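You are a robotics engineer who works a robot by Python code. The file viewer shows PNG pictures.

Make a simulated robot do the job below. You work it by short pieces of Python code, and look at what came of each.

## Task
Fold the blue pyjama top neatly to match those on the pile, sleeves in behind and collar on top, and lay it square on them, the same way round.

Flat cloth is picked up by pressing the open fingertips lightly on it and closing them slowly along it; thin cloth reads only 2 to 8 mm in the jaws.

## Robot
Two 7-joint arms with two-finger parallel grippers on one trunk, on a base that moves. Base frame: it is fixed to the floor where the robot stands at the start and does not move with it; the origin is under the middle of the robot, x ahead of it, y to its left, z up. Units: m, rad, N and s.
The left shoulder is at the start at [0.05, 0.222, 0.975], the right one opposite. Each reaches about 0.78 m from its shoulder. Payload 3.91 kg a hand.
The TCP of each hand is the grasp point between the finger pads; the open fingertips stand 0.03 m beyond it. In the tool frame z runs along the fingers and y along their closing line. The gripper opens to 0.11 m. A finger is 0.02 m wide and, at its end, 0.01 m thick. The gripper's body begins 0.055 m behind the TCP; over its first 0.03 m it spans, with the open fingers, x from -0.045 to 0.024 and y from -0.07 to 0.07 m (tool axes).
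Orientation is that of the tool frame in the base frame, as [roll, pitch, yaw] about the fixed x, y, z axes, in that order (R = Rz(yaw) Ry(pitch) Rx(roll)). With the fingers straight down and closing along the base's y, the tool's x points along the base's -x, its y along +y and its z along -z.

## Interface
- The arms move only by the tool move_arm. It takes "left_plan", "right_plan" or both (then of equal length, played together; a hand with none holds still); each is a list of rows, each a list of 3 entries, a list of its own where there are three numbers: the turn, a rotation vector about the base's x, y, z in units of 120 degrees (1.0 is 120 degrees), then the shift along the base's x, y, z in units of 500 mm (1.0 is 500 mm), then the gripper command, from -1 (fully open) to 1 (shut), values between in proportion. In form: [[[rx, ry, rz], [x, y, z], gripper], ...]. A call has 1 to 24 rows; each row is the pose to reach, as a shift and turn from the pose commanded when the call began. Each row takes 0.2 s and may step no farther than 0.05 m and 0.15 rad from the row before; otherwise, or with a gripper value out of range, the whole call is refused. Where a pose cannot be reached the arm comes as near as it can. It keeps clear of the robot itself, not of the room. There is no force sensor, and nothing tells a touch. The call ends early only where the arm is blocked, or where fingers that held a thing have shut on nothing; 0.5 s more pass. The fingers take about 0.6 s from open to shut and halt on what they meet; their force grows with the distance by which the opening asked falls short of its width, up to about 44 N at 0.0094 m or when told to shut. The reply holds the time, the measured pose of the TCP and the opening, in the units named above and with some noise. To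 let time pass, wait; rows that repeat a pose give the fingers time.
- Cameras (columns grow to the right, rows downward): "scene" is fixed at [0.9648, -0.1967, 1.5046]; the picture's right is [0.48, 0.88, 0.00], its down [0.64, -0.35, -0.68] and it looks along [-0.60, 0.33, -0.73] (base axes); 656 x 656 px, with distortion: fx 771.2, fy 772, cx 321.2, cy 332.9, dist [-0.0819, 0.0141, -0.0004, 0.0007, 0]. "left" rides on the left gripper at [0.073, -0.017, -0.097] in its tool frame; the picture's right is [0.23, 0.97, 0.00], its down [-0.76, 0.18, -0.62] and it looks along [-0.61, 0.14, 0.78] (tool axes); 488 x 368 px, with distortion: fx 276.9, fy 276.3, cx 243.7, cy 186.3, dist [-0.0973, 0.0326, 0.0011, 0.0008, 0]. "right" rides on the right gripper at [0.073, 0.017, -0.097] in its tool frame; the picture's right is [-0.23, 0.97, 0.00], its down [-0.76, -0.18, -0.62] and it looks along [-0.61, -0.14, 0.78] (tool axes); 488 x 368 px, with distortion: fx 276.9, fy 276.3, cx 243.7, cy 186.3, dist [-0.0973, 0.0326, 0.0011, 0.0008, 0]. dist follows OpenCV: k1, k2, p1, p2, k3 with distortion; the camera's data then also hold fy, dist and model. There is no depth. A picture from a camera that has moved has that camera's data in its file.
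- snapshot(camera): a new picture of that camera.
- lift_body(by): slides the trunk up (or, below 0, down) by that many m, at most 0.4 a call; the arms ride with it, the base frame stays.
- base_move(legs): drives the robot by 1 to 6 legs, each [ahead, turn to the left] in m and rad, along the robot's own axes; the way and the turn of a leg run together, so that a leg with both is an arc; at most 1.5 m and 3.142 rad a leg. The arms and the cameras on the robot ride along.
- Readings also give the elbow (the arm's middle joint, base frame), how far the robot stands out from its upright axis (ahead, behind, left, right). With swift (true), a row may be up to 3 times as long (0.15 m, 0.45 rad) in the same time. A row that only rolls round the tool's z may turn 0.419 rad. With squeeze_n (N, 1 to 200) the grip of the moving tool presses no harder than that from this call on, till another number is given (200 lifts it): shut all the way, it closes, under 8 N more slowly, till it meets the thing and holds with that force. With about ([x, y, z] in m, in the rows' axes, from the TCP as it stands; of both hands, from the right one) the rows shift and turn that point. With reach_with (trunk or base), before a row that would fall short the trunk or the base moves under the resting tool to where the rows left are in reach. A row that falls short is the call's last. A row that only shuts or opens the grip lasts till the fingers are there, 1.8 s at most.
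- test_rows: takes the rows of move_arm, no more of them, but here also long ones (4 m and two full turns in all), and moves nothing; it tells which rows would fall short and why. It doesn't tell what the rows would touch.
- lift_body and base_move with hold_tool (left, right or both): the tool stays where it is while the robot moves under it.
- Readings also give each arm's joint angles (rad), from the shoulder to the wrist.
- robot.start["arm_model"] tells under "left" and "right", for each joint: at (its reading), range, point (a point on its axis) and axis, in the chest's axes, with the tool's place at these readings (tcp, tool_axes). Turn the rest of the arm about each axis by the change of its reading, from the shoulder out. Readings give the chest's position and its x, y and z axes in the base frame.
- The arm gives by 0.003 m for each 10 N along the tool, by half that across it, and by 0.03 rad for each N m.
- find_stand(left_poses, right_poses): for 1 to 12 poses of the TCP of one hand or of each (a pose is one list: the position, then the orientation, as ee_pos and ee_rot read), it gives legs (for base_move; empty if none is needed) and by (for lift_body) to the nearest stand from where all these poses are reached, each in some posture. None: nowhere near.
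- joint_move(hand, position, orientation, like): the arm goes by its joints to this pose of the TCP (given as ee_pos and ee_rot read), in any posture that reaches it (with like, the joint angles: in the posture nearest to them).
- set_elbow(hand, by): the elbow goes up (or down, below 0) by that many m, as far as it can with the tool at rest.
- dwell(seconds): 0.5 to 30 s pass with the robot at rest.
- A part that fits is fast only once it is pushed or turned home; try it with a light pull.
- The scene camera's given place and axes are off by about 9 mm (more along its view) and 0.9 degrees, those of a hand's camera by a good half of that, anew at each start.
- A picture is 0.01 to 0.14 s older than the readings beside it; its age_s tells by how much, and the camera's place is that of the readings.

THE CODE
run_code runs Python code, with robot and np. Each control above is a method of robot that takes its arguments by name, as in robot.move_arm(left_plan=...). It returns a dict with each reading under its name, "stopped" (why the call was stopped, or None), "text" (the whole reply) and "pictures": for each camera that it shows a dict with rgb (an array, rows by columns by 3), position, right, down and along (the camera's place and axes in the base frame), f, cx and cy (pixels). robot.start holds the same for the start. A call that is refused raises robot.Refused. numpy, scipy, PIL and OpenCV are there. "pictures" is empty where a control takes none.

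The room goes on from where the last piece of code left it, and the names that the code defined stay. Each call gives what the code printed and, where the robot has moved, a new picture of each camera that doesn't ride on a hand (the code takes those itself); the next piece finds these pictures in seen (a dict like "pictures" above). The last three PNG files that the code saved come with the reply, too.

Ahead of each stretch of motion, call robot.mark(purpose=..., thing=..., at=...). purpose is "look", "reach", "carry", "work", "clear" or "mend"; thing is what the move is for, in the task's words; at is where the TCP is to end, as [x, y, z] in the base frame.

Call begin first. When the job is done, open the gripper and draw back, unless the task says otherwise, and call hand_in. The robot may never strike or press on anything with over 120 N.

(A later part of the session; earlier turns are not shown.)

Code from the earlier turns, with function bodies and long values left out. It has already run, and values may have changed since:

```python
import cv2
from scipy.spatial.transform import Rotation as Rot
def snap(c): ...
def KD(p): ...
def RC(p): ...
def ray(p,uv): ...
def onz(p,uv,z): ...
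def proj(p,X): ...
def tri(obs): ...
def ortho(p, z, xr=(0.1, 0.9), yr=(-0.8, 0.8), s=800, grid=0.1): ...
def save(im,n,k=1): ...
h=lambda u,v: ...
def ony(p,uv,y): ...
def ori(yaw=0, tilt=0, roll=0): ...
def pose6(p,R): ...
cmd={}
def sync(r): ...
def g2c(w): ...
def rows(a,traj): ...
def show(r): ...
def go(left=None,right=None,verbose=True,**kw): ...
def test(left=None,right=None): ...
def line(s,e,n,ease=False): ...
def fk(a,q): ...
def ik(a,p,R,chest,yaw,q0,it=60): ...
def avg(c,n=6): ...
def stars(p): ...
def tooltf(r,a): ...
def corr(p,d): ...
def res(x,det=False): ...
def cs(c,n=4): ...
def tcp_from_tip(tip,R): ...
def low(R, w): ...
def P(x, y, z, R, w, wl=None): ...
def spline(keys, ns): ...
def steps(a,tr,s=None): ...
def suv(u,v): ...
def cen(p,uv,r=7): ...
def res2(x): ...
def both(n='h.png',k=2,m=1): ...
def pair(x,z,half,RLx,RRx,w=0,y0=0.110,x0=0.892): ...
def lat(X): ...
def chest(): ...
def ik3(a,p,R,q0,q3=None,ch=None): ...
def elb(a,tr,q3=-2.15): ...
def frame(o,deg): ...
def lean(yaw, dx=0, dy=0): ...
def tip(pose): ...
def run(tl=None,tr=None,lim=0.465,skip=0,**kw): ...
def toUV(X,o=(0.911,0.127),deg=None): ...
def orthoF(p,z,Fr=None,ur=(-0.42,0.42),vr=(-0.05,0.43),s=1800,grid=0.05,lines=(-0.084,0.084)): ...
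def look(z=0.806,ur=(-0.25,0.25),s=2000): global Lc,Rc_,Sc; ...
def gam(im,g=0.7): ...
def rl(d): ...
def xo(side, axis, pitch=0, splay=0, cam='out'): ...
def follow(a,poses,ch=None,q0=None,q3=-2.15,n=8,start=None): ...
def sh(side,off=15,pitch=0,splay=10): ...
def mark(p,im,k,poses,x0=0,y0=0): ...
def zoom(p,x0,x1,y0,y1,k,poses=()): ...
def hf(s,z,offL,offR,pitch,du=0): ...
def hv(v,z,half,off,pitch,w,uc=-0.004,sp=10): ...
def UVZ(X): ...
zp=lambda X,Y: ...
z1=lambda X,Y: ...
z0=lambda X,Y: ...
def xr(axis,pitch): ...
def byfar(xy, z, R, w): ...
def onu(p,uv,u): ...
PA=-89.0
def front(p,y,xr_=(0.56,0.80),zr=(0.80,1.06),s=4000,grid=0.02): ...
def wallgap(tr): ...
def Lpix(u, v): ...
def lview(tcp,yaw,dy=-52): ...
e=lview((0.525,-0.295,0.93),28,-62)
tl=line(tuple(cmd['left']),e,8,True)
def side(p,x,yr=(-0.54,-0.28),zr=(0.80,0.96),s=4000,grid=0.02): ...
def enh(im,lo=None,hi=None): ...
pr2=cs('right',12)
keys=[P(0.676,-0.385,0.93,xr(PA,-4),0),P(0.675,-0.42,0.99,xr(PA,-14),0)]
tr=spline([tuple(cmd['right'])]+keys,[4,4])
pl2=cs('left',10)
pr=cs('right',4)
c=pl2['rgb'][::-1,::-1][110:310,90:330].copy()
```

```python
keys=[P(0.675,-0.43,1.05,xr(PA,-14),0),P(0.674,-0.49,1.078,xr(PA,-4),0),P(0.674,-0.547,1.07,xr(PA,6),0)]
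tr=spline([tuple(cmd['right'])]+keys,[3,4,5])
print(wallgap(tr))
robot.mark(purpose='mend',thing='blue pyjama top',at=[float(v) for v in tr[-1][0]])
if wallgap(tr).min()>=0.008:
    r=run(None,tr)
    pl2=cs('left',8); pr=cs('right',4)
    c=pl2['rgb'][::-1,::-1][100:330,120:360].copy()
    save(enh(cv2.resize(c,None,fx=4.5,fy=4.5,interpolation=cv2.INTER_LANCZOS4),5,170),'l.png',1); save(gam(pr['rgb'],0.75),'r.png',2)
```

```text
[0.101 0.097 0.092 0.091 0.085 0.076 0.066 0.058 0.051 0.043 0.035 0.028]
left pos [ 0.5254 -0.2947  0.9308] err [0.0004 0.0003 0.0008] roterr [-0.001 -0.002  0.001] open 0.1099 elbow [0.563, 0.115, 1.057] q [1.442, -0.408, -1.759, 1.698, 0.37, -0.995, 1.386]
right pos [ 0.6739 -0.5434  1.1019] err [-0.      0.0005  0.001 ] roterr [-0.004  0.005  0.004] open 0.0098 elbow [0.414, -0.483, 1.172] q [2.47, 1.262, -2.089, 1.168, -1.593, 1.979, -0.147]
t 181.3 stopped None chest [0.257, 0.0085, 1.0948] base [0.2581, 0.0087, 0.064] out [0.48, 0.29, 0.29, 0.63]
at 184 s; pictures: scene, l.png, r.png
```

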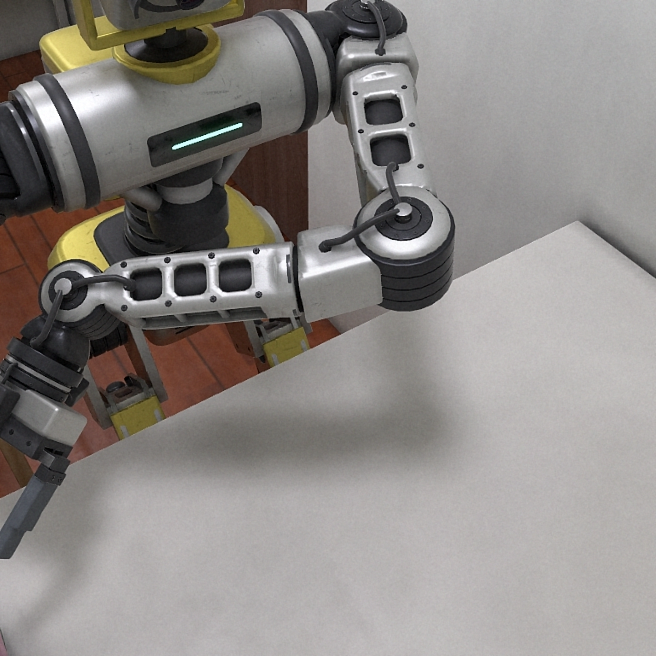

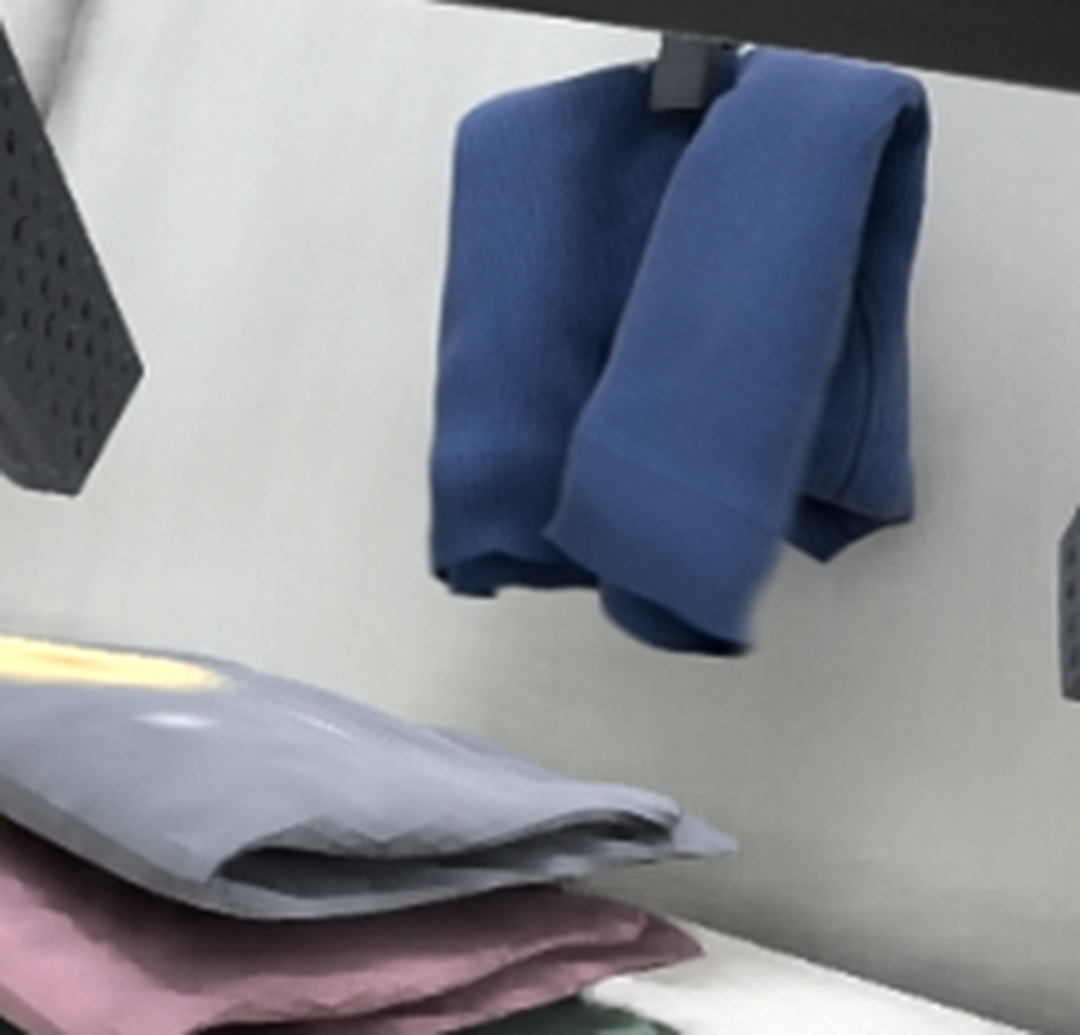

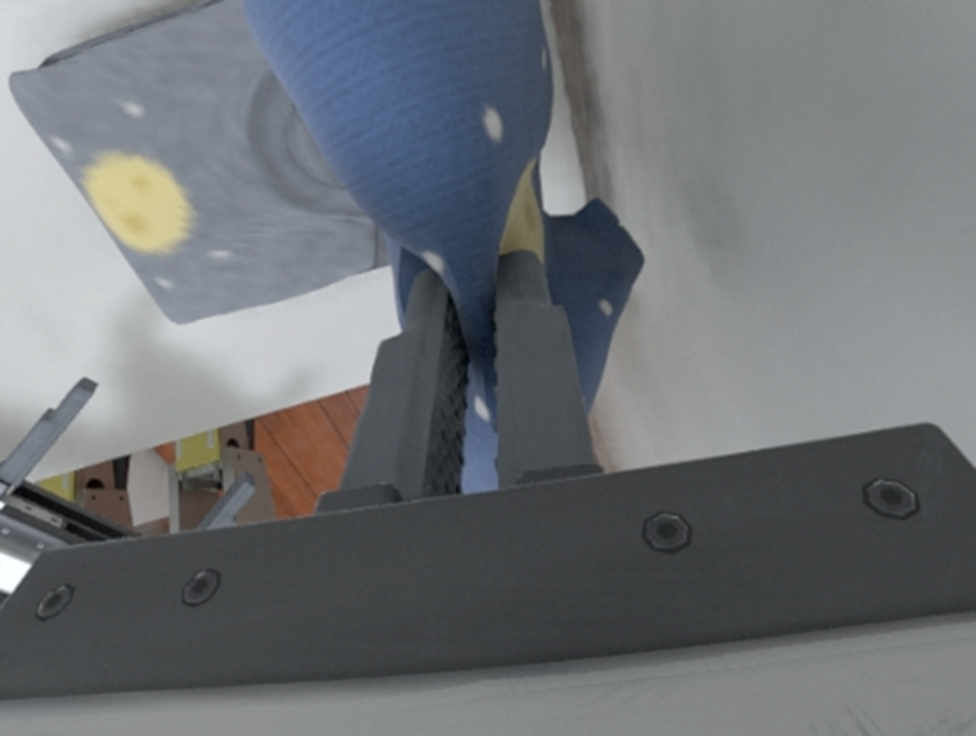

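```python
def Lp(u,v,k,u0,v0): return (487-((u+0.5)/k-0.5+u0),367-((v+0.5)/k-0.5+v0))
def onx(p,uv,x):
    d=ray(p,[uv])[0]; o=np.array(p['position']); return (o+d*(x-o[0])/d[0]).round(3)
for nm,uv,xs in [('flap',(545,535),(0.66,0.68,0.70)),('near',(750,650),(0.60,0.615,0.63)),('far',(435,572),(0.72,0.735,0.75)),('mid',(600,590),(0.66,0.68,0.70)),('pilecorner',(737,848),(0.591,0.6))]:
    print(nm,[onx(pl2,Lp(*uv,4.5,120,100),x) for x in xs])
save(gam(ortho(pr,0.90,xr=(0.54,0.80),yr=(-0.64,-0.30),s=3000,grid=0.02),0.7),'o.png',1)
print(pr['position'])
```

```text
flap [array([ 0.66 , -0.489,  0.921]), array([ 0.68 , -0.517,  0.922]), array([ 0.7  , -0.545,  0.924])]
near [array([ 0.6  , -0.505,  0.902]), array([ 0.615, -0.537,  0.901]), array([ 0.63 , -0.569,  0.9  ])]
far [array([ 0.72 , -0.517,  0.904]), array([ 0.735, -0.535,  0.904]), array([ 0.75 , -0.553,  0.904])]
mid [array([ 0.66 , -0.522,  0.909]), array([ 0.68 , -0.554,  0.909]), array([ 0.7  , -0.586,  0.909])]
pilecorner [array([ 0.591, -0.499,  0.853]), array([ 0.6  , -0.519,  0.849])]
[ 0.7432 -0.5505  1.1975]
at 184 s; pictures: o.png
```

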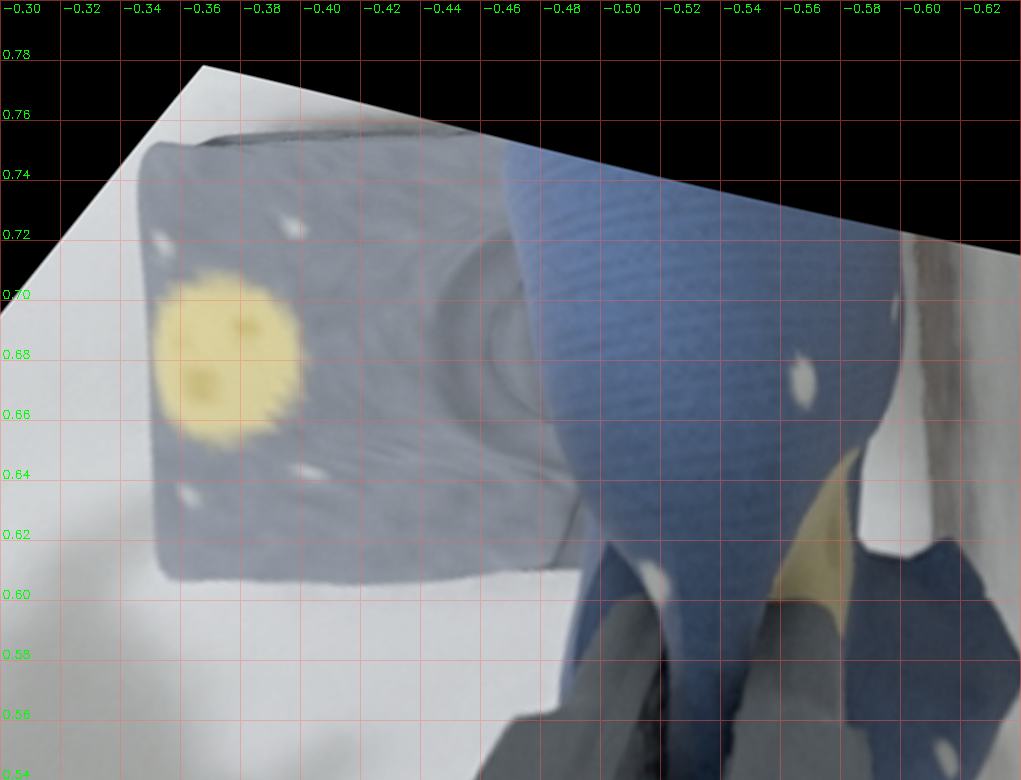

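```python
keys=[P(0.674,-0.545,1.02,xr(PA,5),0),P(0.674,-0.530,1.008,xr(PA,-3),0),P(0.674,-0.506,1.008,xr(PA,-14),0),P(0.674,-0.491,1.010,xr(PA,-19),0),P(0.675,-0.460,1.003,xr(PA,-26),0)]
tr=spline([tuple(cmd['right'])]+keys,[4,2,3,2,4])
print(wallgap(tr))
robot.mark(purpose='carry',thing='blue pyjama top',at=[0.676,-0.352,0.92])
if wallgap(tr).min()>=0.008:
    r=run(None,tr)
    pl2=cs('left',10); pr=cs('right',4)
    c=pl2['rgb'][::-1,::-1][100:330,120:360].copy()
    save(enh(cv2.resize(c,None,fx=4.5,fy=4.5,interpolation=cv2.INTER_LANCZOS4),5,170),'l.png',1); save(gam(pr['rgb'],0.75),'r.png',2)
```

```text
[0.028 0.028 0.028 0.029 0.029 0.029 0.028 0.022 0.017 0.015 0.013 0.014
 0.016 0.017 0.019]
left pos [ 0.5253 -0.2948  0.9308] err [0.0003 0.0002 0.0008] roterr [-0.001 -0.002  0.001] open 0.1099 elbow [0.563, 0.115, 1.057] q [1.442, -0.408, -1.759, 1.698, 0.37, -0.995, 1.388]
right pos [ 0.6745 -0.4731  1.035 ] err [-0.0007  0.      0.0007] roterr [-0.002 -0.     0.004] open 0.0098 elbow [0.403, -0.494, 1.137] q [2.295, 1.375, -2.082, 1.187, -1.059, 1.859, -0.051]
t 187.7 stopped None chest [0.2569, 0.0085, 1.095] base [0.2581, 0.0087, 0.064] out [0.48, 0.29, 0.29, 0.64]
at 188 s; pictures: scene, l.png, r.png
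```

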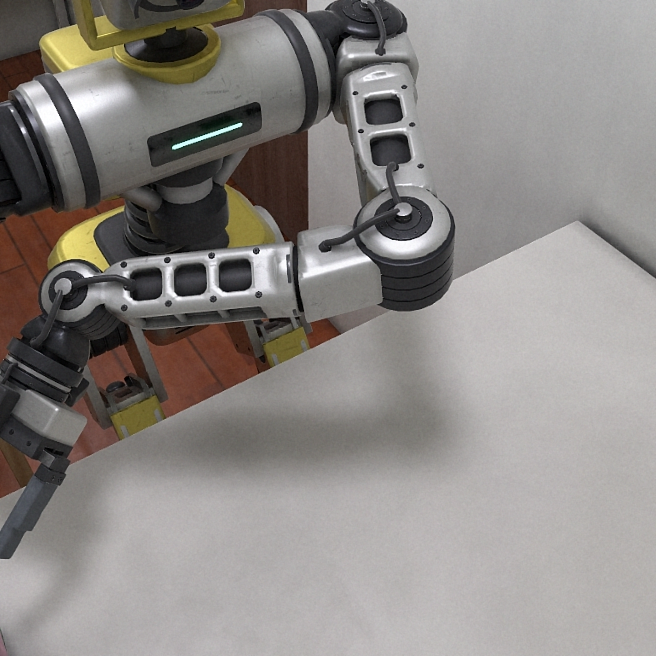

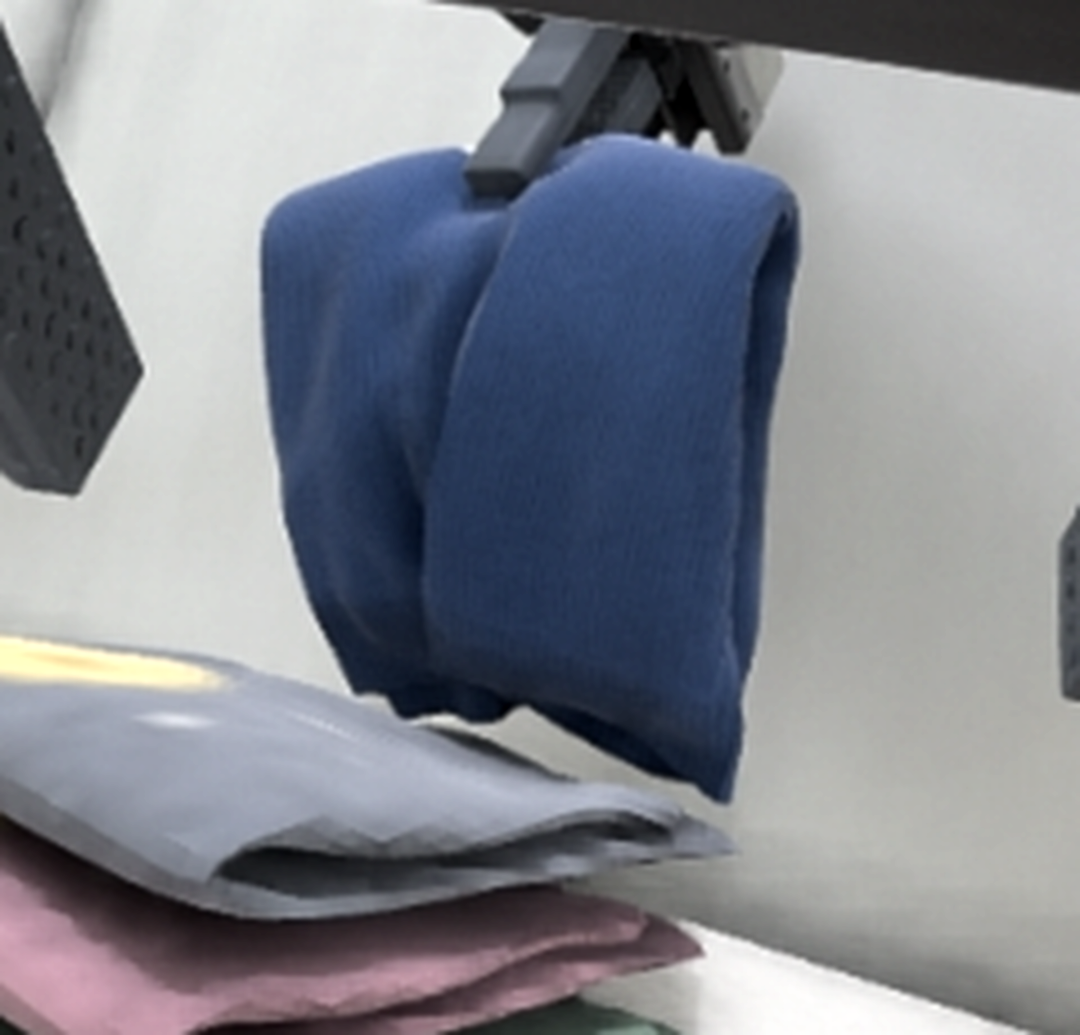

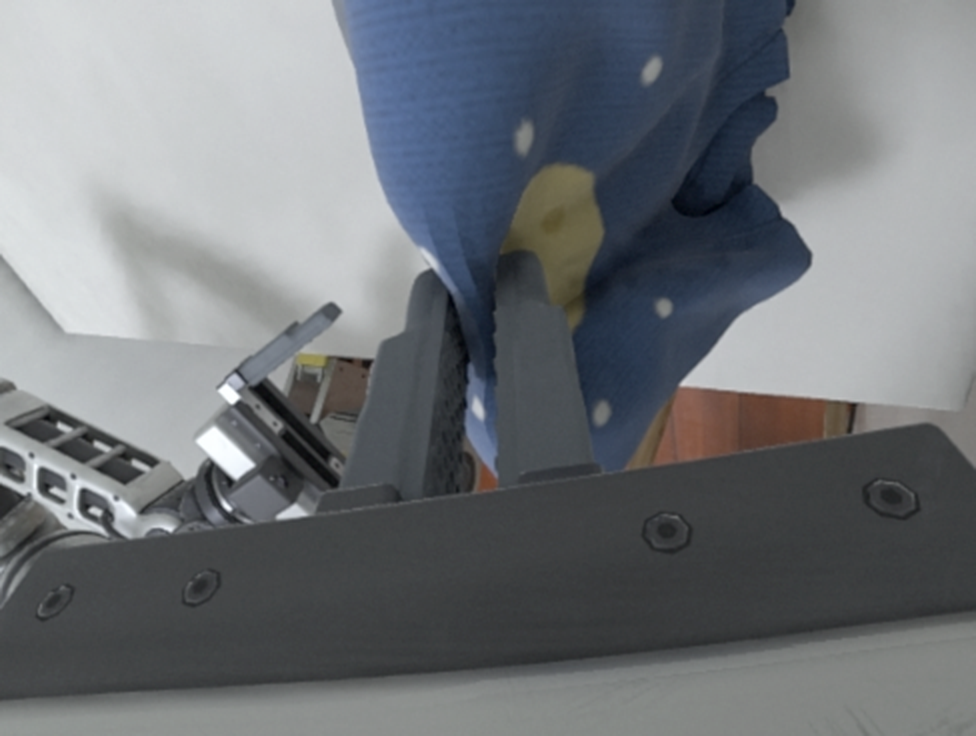

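```python
keys=[P(0.675,-0.425,0.968,xr(PA,-25),0),P(0.676,-0.390,0.928,xr(PA,-7),0),P(0.676,-0.364,0.896,xr(PA,14),0)]
tr=spline([tuple(cmd['right'])]+keys,[4,4,4])
r=run(None,tr)
pl2=cs('left',10); pr=cs('right',4)
save(side(pl2,0.595),'s.png',1); save(gam(pr['rgb'],0.75),'r.png',2)
save(gam(ortho(pr,0.90,xr=(0.54,0.76),yr=(-0.56,-0.28),s=3500,grid=0.02),0.7),'o.png',1)
```

```text
left pos [ 0.5252 -0.2948  0.9308] err [0.0002 0.0002 0.0008] roterr [-0.001 -0.002  0.001] open 0.1099 elbow [0.563, 0.115, 1.057] q [1.442, -0.41, -1.759, 1.698, 0.37, -0.995, 1.388]
right pos [ 0.6755 -0.3571  0.9288] err [-0.0004 -0.0004  0.0013] roterr [-0.     0.005  0.004] open 0.0098 elbow [0.442, -0.478, 1.146] q [2.126, 1.234, -2.168, 1.92, -1.616, 1.606, 0.675]
t 190.8 stopped None chest [0.2569, 0.0085, 1.095] base [0.2581, 0.0087, 0.064] out [0.5, 0.29, 0.29, 0.57]
at 191 s; pictures: scene, s.png, r.png, o.png
```

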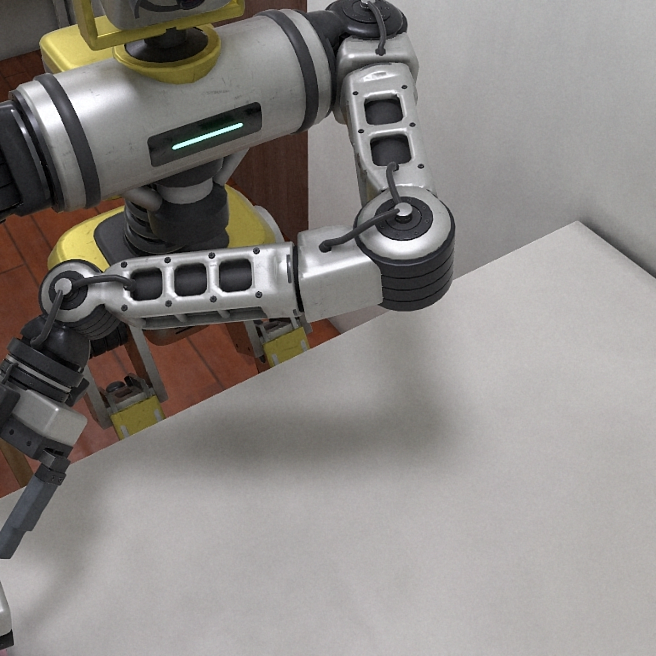

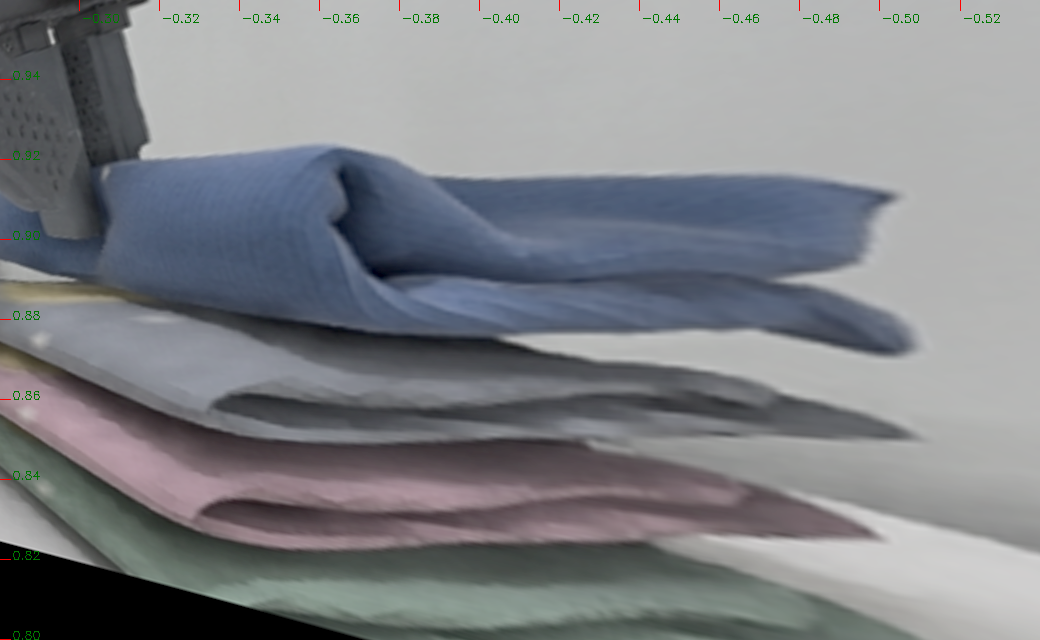

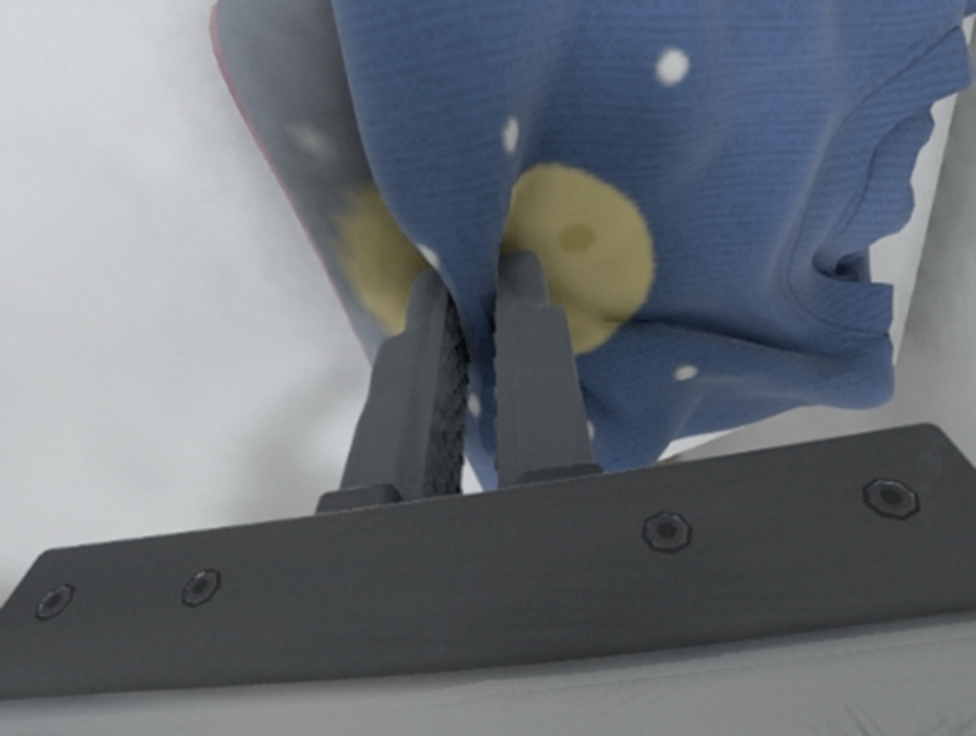

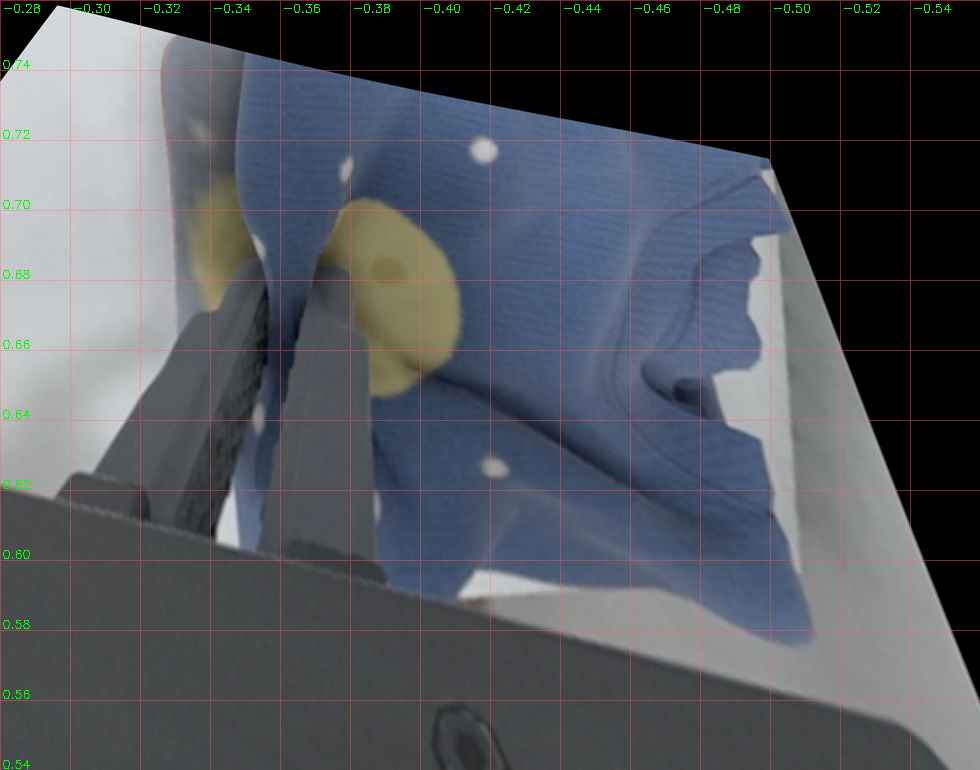

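```python
def Sp(p,y,z,x=0.595): return proj(p,np.array([x,y,z]))[0]
print('shoulder',tri([(pl2,Sp(pl2,-0.505,0.911)),(pr,(890/2,398/2))]))
print('collar tip',tri([(pl2,Sp(pl2,-0.505,0.911)),(pr,(892/2,285/2))]))
for uv in [(912,210),(932,120),(868,270)]:
    print(uv,[onz(pr,[(uv[0]/2,uv[1]/2)],z)[0].round(3) for z in (0.88,0.89,0.90)])
c=pl2['rgb'][::-1,::-1][170:320,70:320].copy()
save(enh(cv2.resize(c,None,fx=4.5,fy=4.5,interpolation=cv2.INTER_LANCZOS4),5,170),'l.png',1)
```

```text
shoulder (array([ 0.5919, -0.498 ,  0.9109]), [array([ 0.1, -0.1]), array([0.2, 0.1])])
collar tip (array([ 0.612 , -0.5184,  0.8982]), [array([ 9.8, -8.7]), array([15.9, 17. ])])
(912, 210) [array([ 0.647, -0.521,  0.88 ]), array([ 0.654, -0.509,  0.89 ]), array([ 0.66 , -0.497,  0.9  ])]
(932, 120) [array([ 0.678, -0.52 ,  0.88 ]), array([ 0.682, -0.508,  0.89 ]), array([ 0.687, -0.496,  0.9  ])]
(868, 270) [array([ 0.627, -0.507,  0.88 ]), array([ 0.635, -0.496,  0.89 ]), array([ 0.643, -0.486,  0.9  ])]
at 191 s; pictures: l.png
```

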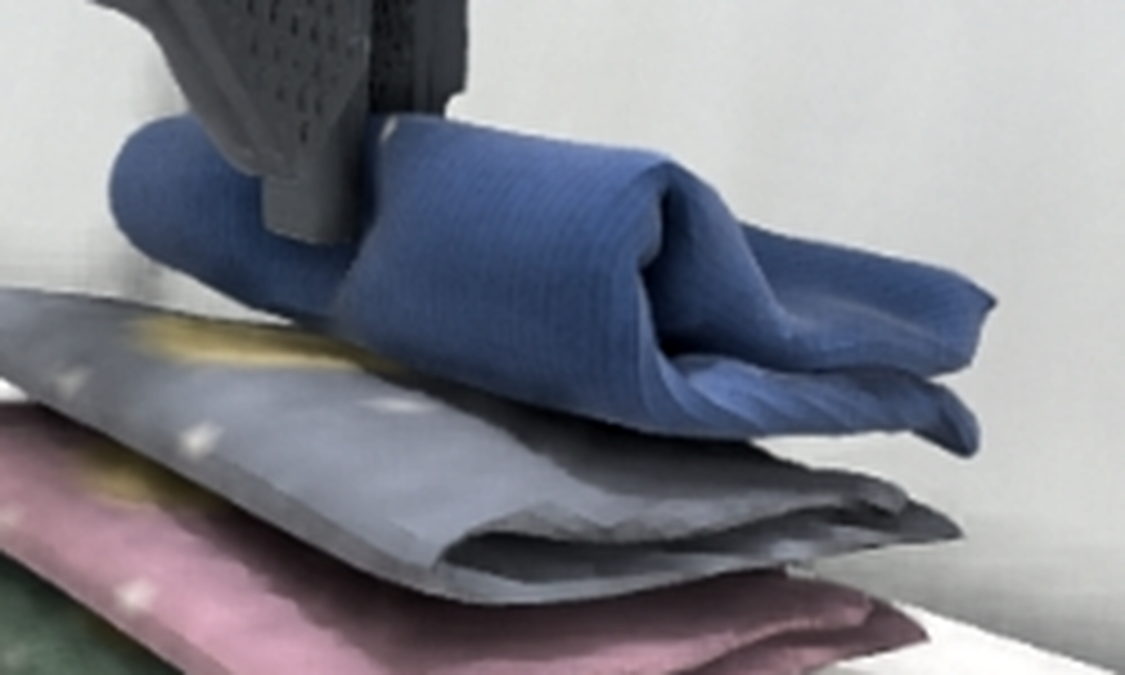

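```python
e=P(0.677,-0.340,0.890,xr(PA,24),0)
tr=line(tuple(cmd['right']),e,5,True)
robot.mark(purpose='carry',thing='blue pyjama top',at=[float(v) for v in e[0]])
r=run(None,tr)
pl2=cs('left',10); pr=cs('right',4)
save(side(pl2,0.595),'s.png',1); save(gam(pr['rgb'],0.75),'r.png',2)
save(gam(ortho(pr,0.90,xr=(0.54,0.76),yr=(-0.56,-0.28),s=3500,grid=0.02),0.7),'o.png',1)
```

```text
left pos [ 0.5253 -0.2946  0.9308] err [0.0003 0.0004 0.0008] roterr [-0.001 -0.002  0.001] open 0.1099 elbow [0.563, 0.115, 1.057] q [1.442, -0.41, -1.759, 1.698, 0.37, -0.995, 1.388]
right pos [ 0.6763 -0.3276  0.9229] err [-0.0005  0.0002  0.0014] roterr [0.001 0.002 0.004] open 0.0098 elbow [0.48, -0.454, 1.161] q [2.077, 1.073, -2.183, 1.976, -1.682, 1.656, 0.874]
t 192.1 stopped None chest [0.2569, 0.0086, 1.095] base [0.2581, 0.0088, 0.064] out [0.5, 0.29, 0.29, 0.55]
at 192 s; pictures: scene, s.png, r.png, o.png
```

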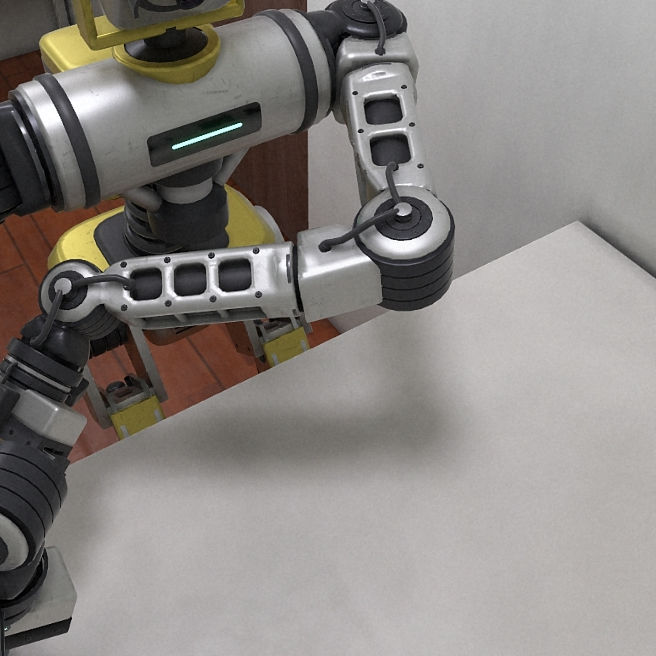

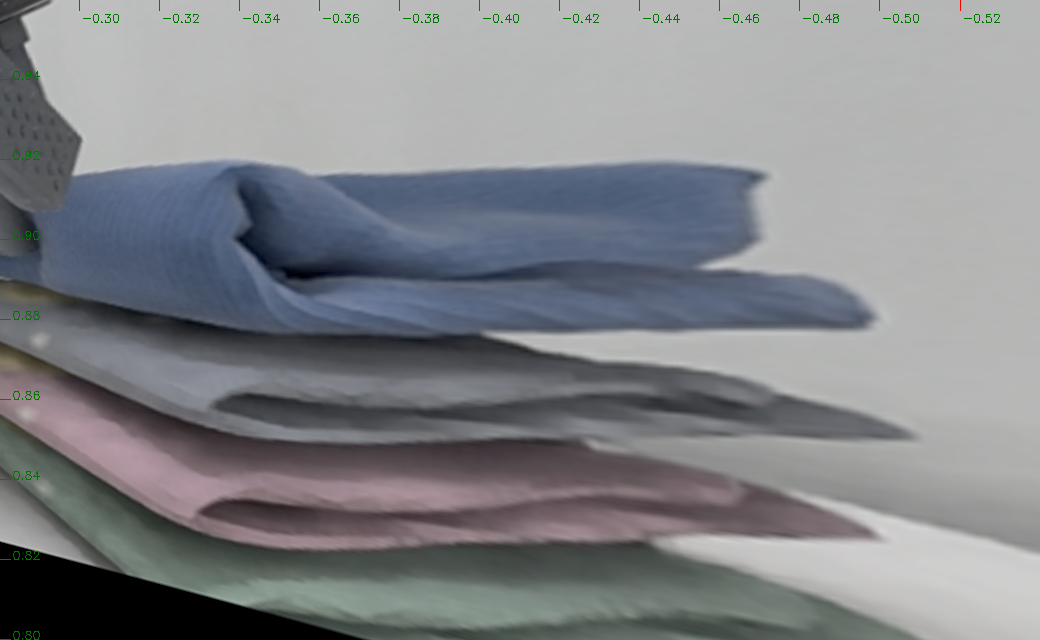

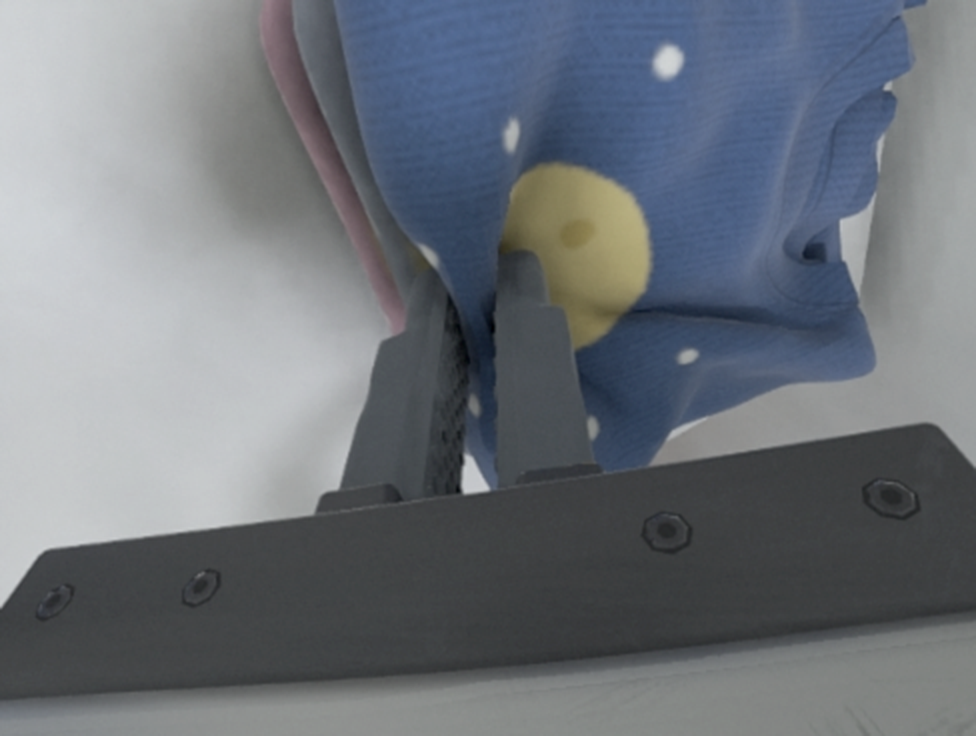

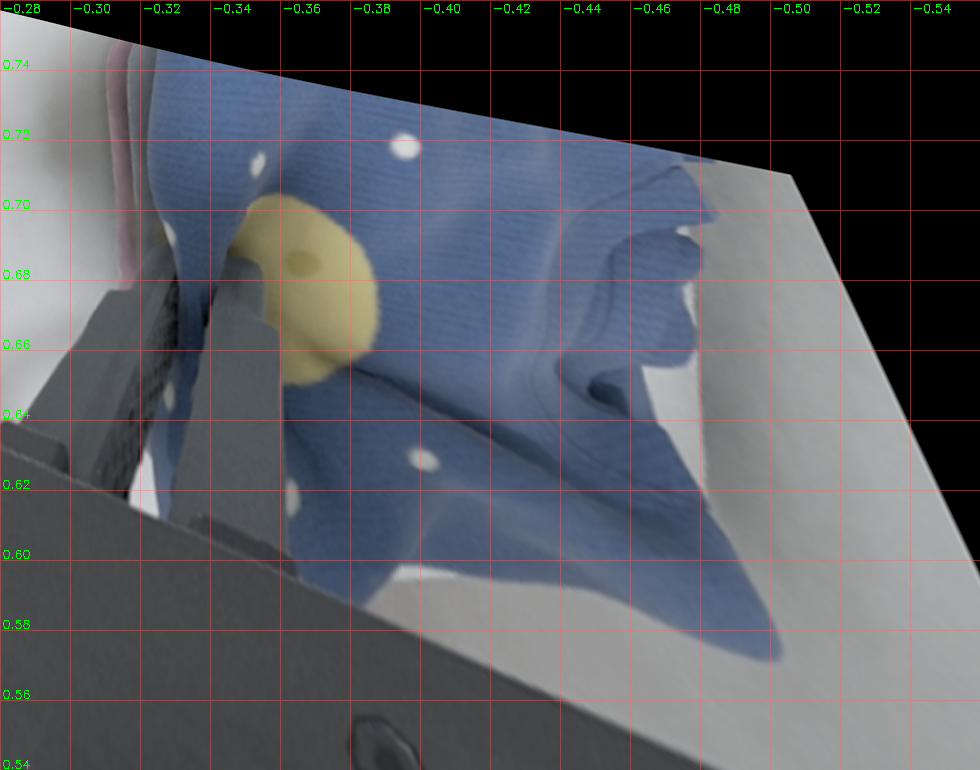

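```python
Rv=Rot.from_euler('y',-18,degrees=True)*xr(PA,0)
k1=P(0.677,-0.336,0.890,xr(PA,22),0.022)
k2=P(0.677,-0.329,0.895,xr(PA,18),0.04)
k3=P(0.677,-0.318,0.94,xr(PA,14),0.05)
k4=(np.array([0.694,-0.385,1.03]),Rv,0.11)
s=(cmd['right'][0],cmd['right'][1],0.008)
tr=spline([s,k1,k2,k3,k4],[2,2,3,6])
robot.mark(purpose='clear',thing='blue pyjama top',at=[float(v) for v in k4[0]])
r=run(None,tr)
print(r['text'][:300])
pl2=cs('left',10); pr=cs('right',6)
save(side(pl2,0.595),'s.png',1); save(gam(pr['rgb'],0.75),'r.png',2)
save(gam(ortho(pr,0.895,xr=(0.55,0.80),yr=(-0.54,-0.28),s=3500,grid=0.02),0.7),'o.png',1)
```

```text
left pos [ 0.5255 -0.2945  0.9309] err [0.0005 0.0005 0.0009] roterr [-0.001 -0.002  0.001] open 0.1099 elbow [0.563, 0.115, 1.057] q [1.442, -0.408, -1.759, 1.698, 0.37, -0.995, 1.386]
right pos [ 0.6941 -0.3851  1.031 ] err [ 0.0001 -0.0001  0.001 ] roterr [-0.007  0.003  0.004] open 0.1099 elbow [0.386, -0.5, 1.125] q [2.306, 1.452, -1.967, 1.878, -1.538, 1.59, 0.456]
t 195.3 stopped None chest [0.257, 0.0087, 1.0949] base [0.2581, 0.0088, 0.064] out [0.47, 0.29, 0.29, 0.58]
time: 195.3
left_ee_pos: [0.5255, -0.2945, 0.9309]
left_ee_rot: [3.14, 1.084, 2.059]
left_opening: 0.1099
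left_joint angles: [1.442, -0.408, -1.759, 1.698, 0.37, -0.995, 1.386]
left_elbow: [0.563, 0.115, 1.057]
right_ee_pos: [0.6941, -0.3851, 1.031]
right_ee_rot: [3.129, -0.311, 0.024]
right_opening
at 195 s; pictures: scene, s.png, r.png, o.png
```

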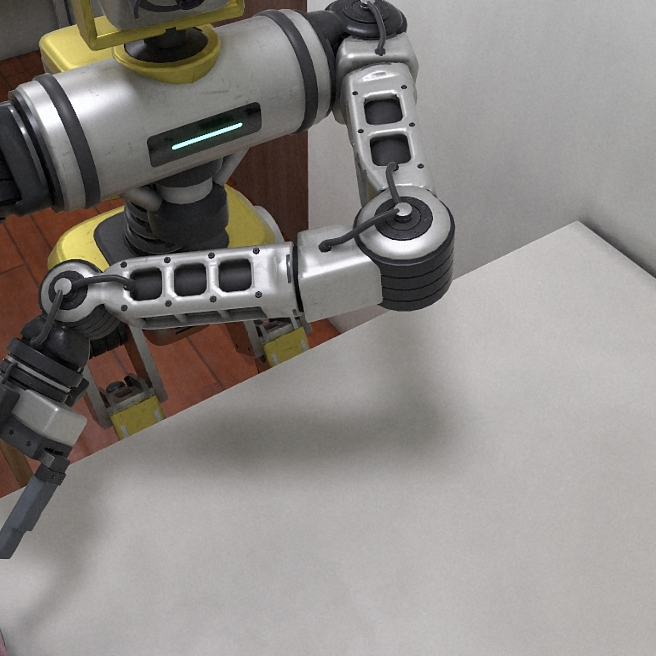

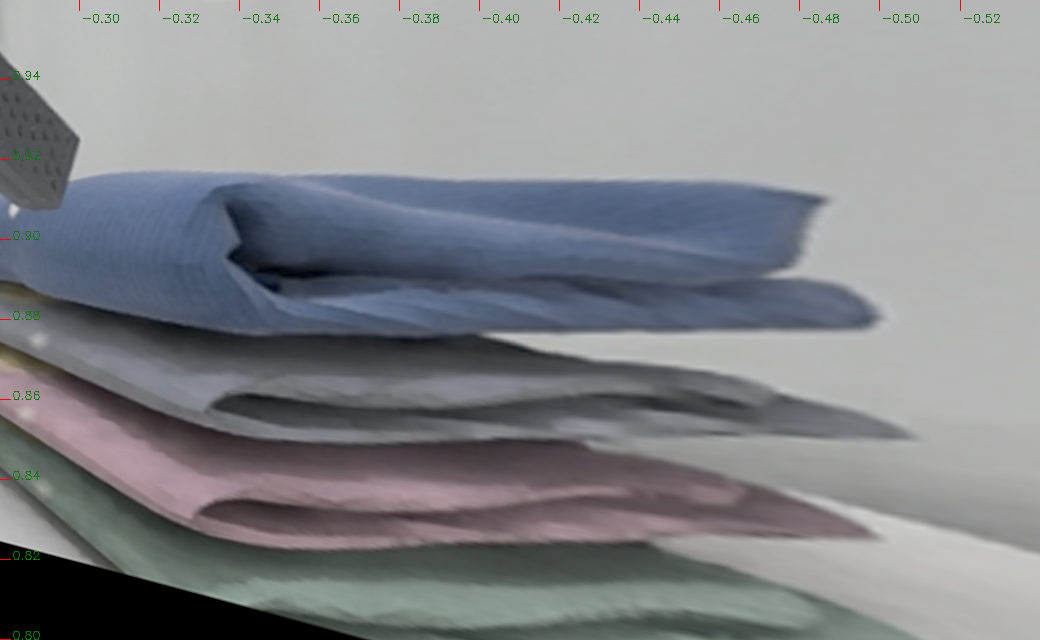

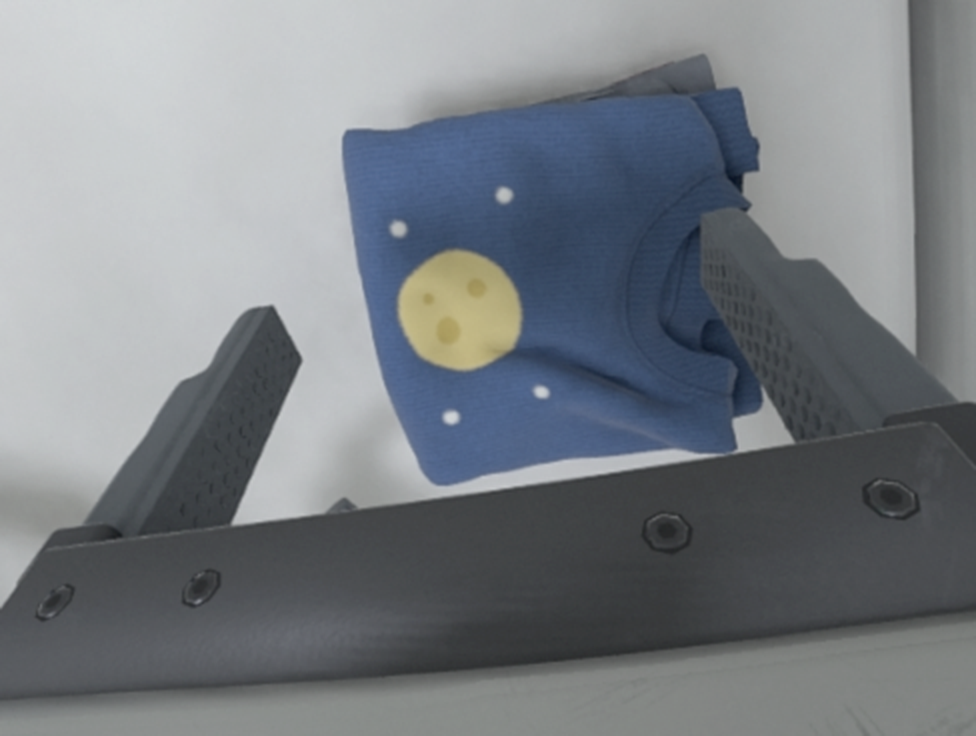

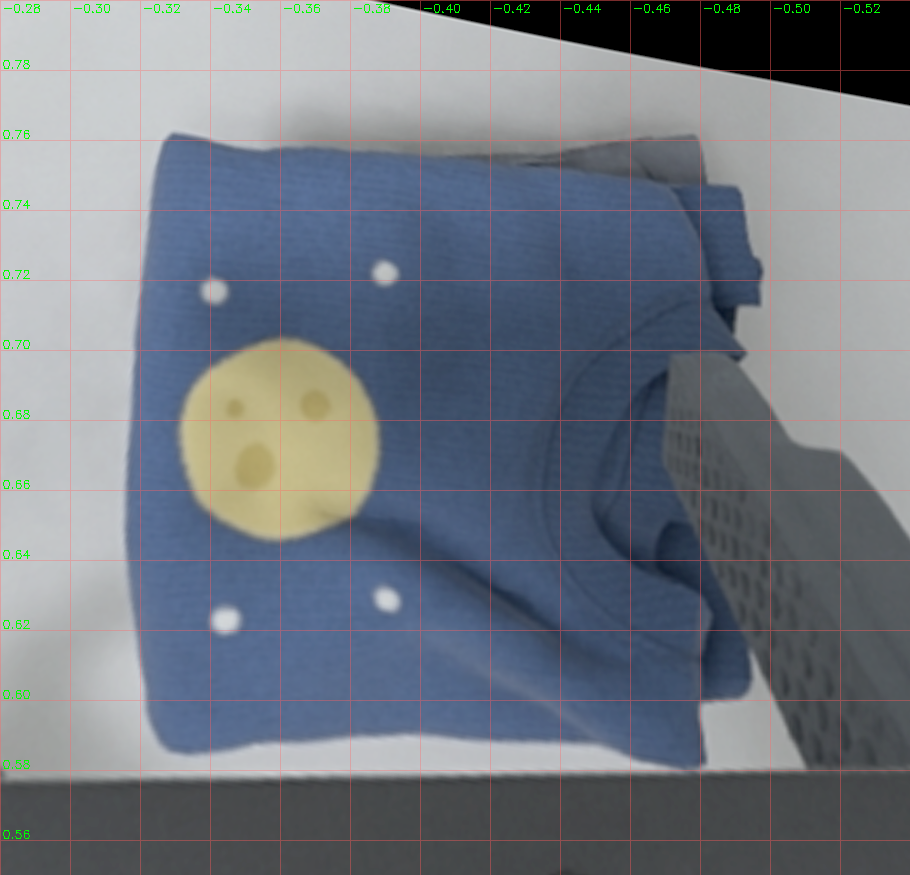

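```python
Rs=ori(-89)
print(Rs.as_matrix().round(2))
k1=P(0.660,-0.432,0.935,Rs,0.092)
k2=P(0.659,-0.433,0.891,Rs,0.092)
tr=spline([tuple(cmd['right']),k1,k2],[12,4])
print(wallgap(tr).min(),steps('right',tr))
robot.mark(purpose='reach',thing='crease in the blue pyjama top',at=[float(v) for v in k2[0]])
r=run(None,tr)
if r:
    pl2=cs('left',8); pr=cs('right',4)
    save(side(pl2,0.595),'s.png',1); save(gam(pr['rgb'],0.75),'r.png',2)
```

```text
[[-0.02  1.    0.  ]
 [ 1.    0.02  0.  ]
 [ 0.    0.   -1.  ]]
0.141 (np.float64(0.012405347434956554), 0.13293920932128625)
left pos [ 0.5253 -0.2947  0.9309] err [0.0003 0.0003 0.0009] roterr [-0.001 -0.002  0.001] open 0.1099 elbow [0.563, 0.115, 1.057] q [1.442, -0.408, -1.759, 1.698, 0.37, -0.995, 1.386]
right pos [ 0.6587 -0.4329  0.9223] err [-0.0003  0.0001  0.0013] roterr [-0.004 -0.002 -0.   ] open 0.091 elbow [0.378, -0.503, 1.104] q [2.011, 1.504, -1.977, 1.759, -1.541, 1.597, -1.272]
t 198.8 stopped None chest [0.2569, 0.0086, 1.0949] base [0.2581, 0.0087, 0.064] out [0.43, 0.29, 0.29, 0.57]
at 199 s; pictures: scene, s.png, r.png
```

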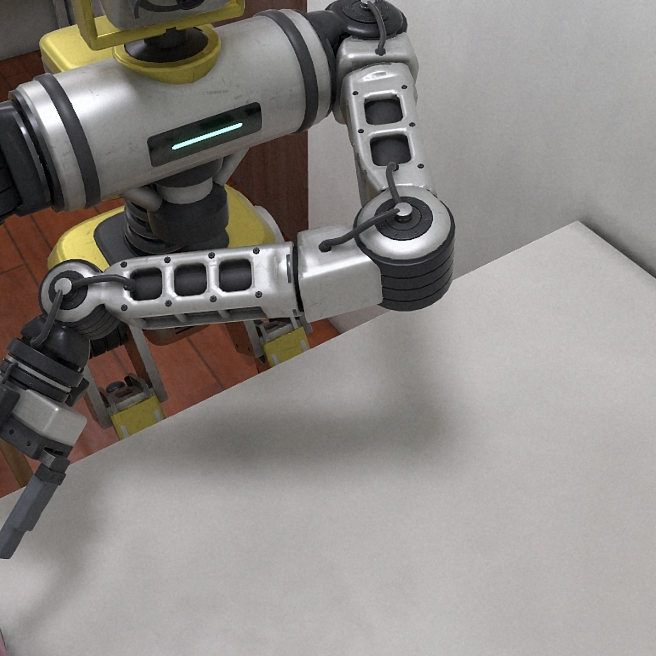

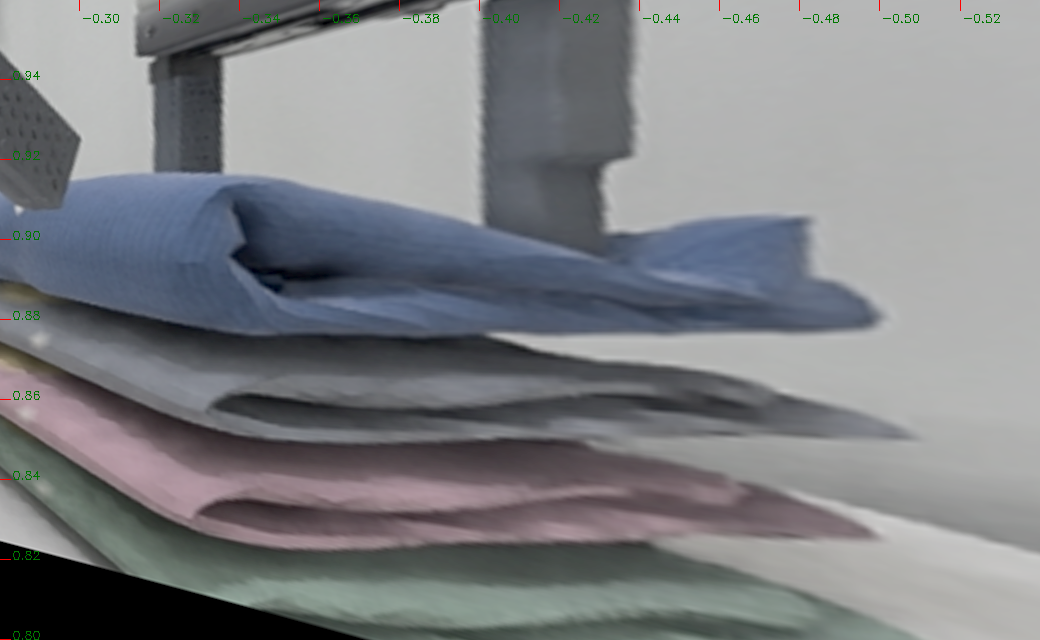

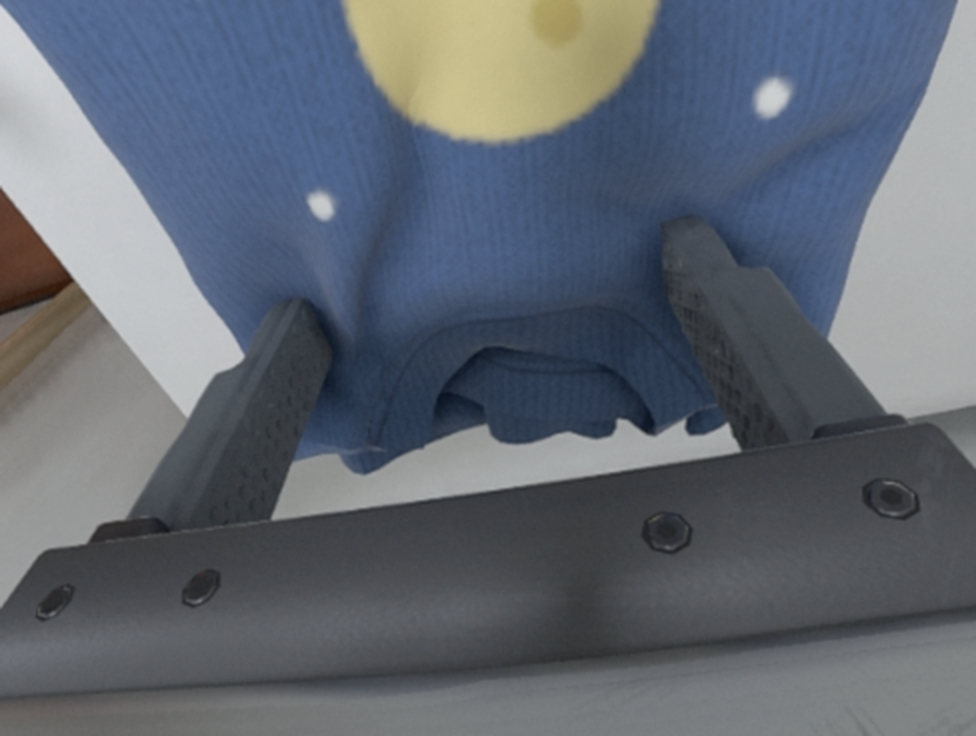

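```python
k1=P(0.659,-0.433,0.888,Rs,0.092)
k2=P(0.665,-0.433,0.888,Rs,0.108)
tr=spline([tuple(cmd['right']),k1,k2],[1,4])
robot.mark(purpose='work',thing='crease in the blue pyjama top',at=[float(v) for v in k2[0]])
r=run(None,tr)
pl2=cs('left',8); pr=cs('right',4)
save(side(pl2,0.595),'s.png',1); save(gam(pr['rgb'],0.75),'r.png',2)
```

```text
left pos [ 0.5252 -0.2946  0.9309] err [0.0002 0.0004 0.0009] roterr [-0.001 -0.002  0.001] open 0.1099 elbow [0.563, 0.115, 1.057] q [1.442, -0.408, -1.759, 1.698, 0.37, -0.995, 1.386]
right pos [ 0.6647 -0.4331  0.9189] err [-0.0003 -0.0001  0.0009] roterr [-0.004 -0.    -0.   ] open 0.1078 elbow [0.384, -0.501, 1.106] q [1.995, 1.484, -1.981, 1.733, -1.536, 1.58, -1.278]
t 200.3 stopped None chest [0.2568, 0.0086, 1.0949] base [0.2581, 0.0088, 0.064] out [0.45, 0.29, 0.29, 0.57]
at 200 s; pictures: scene, s.png, r.png
```

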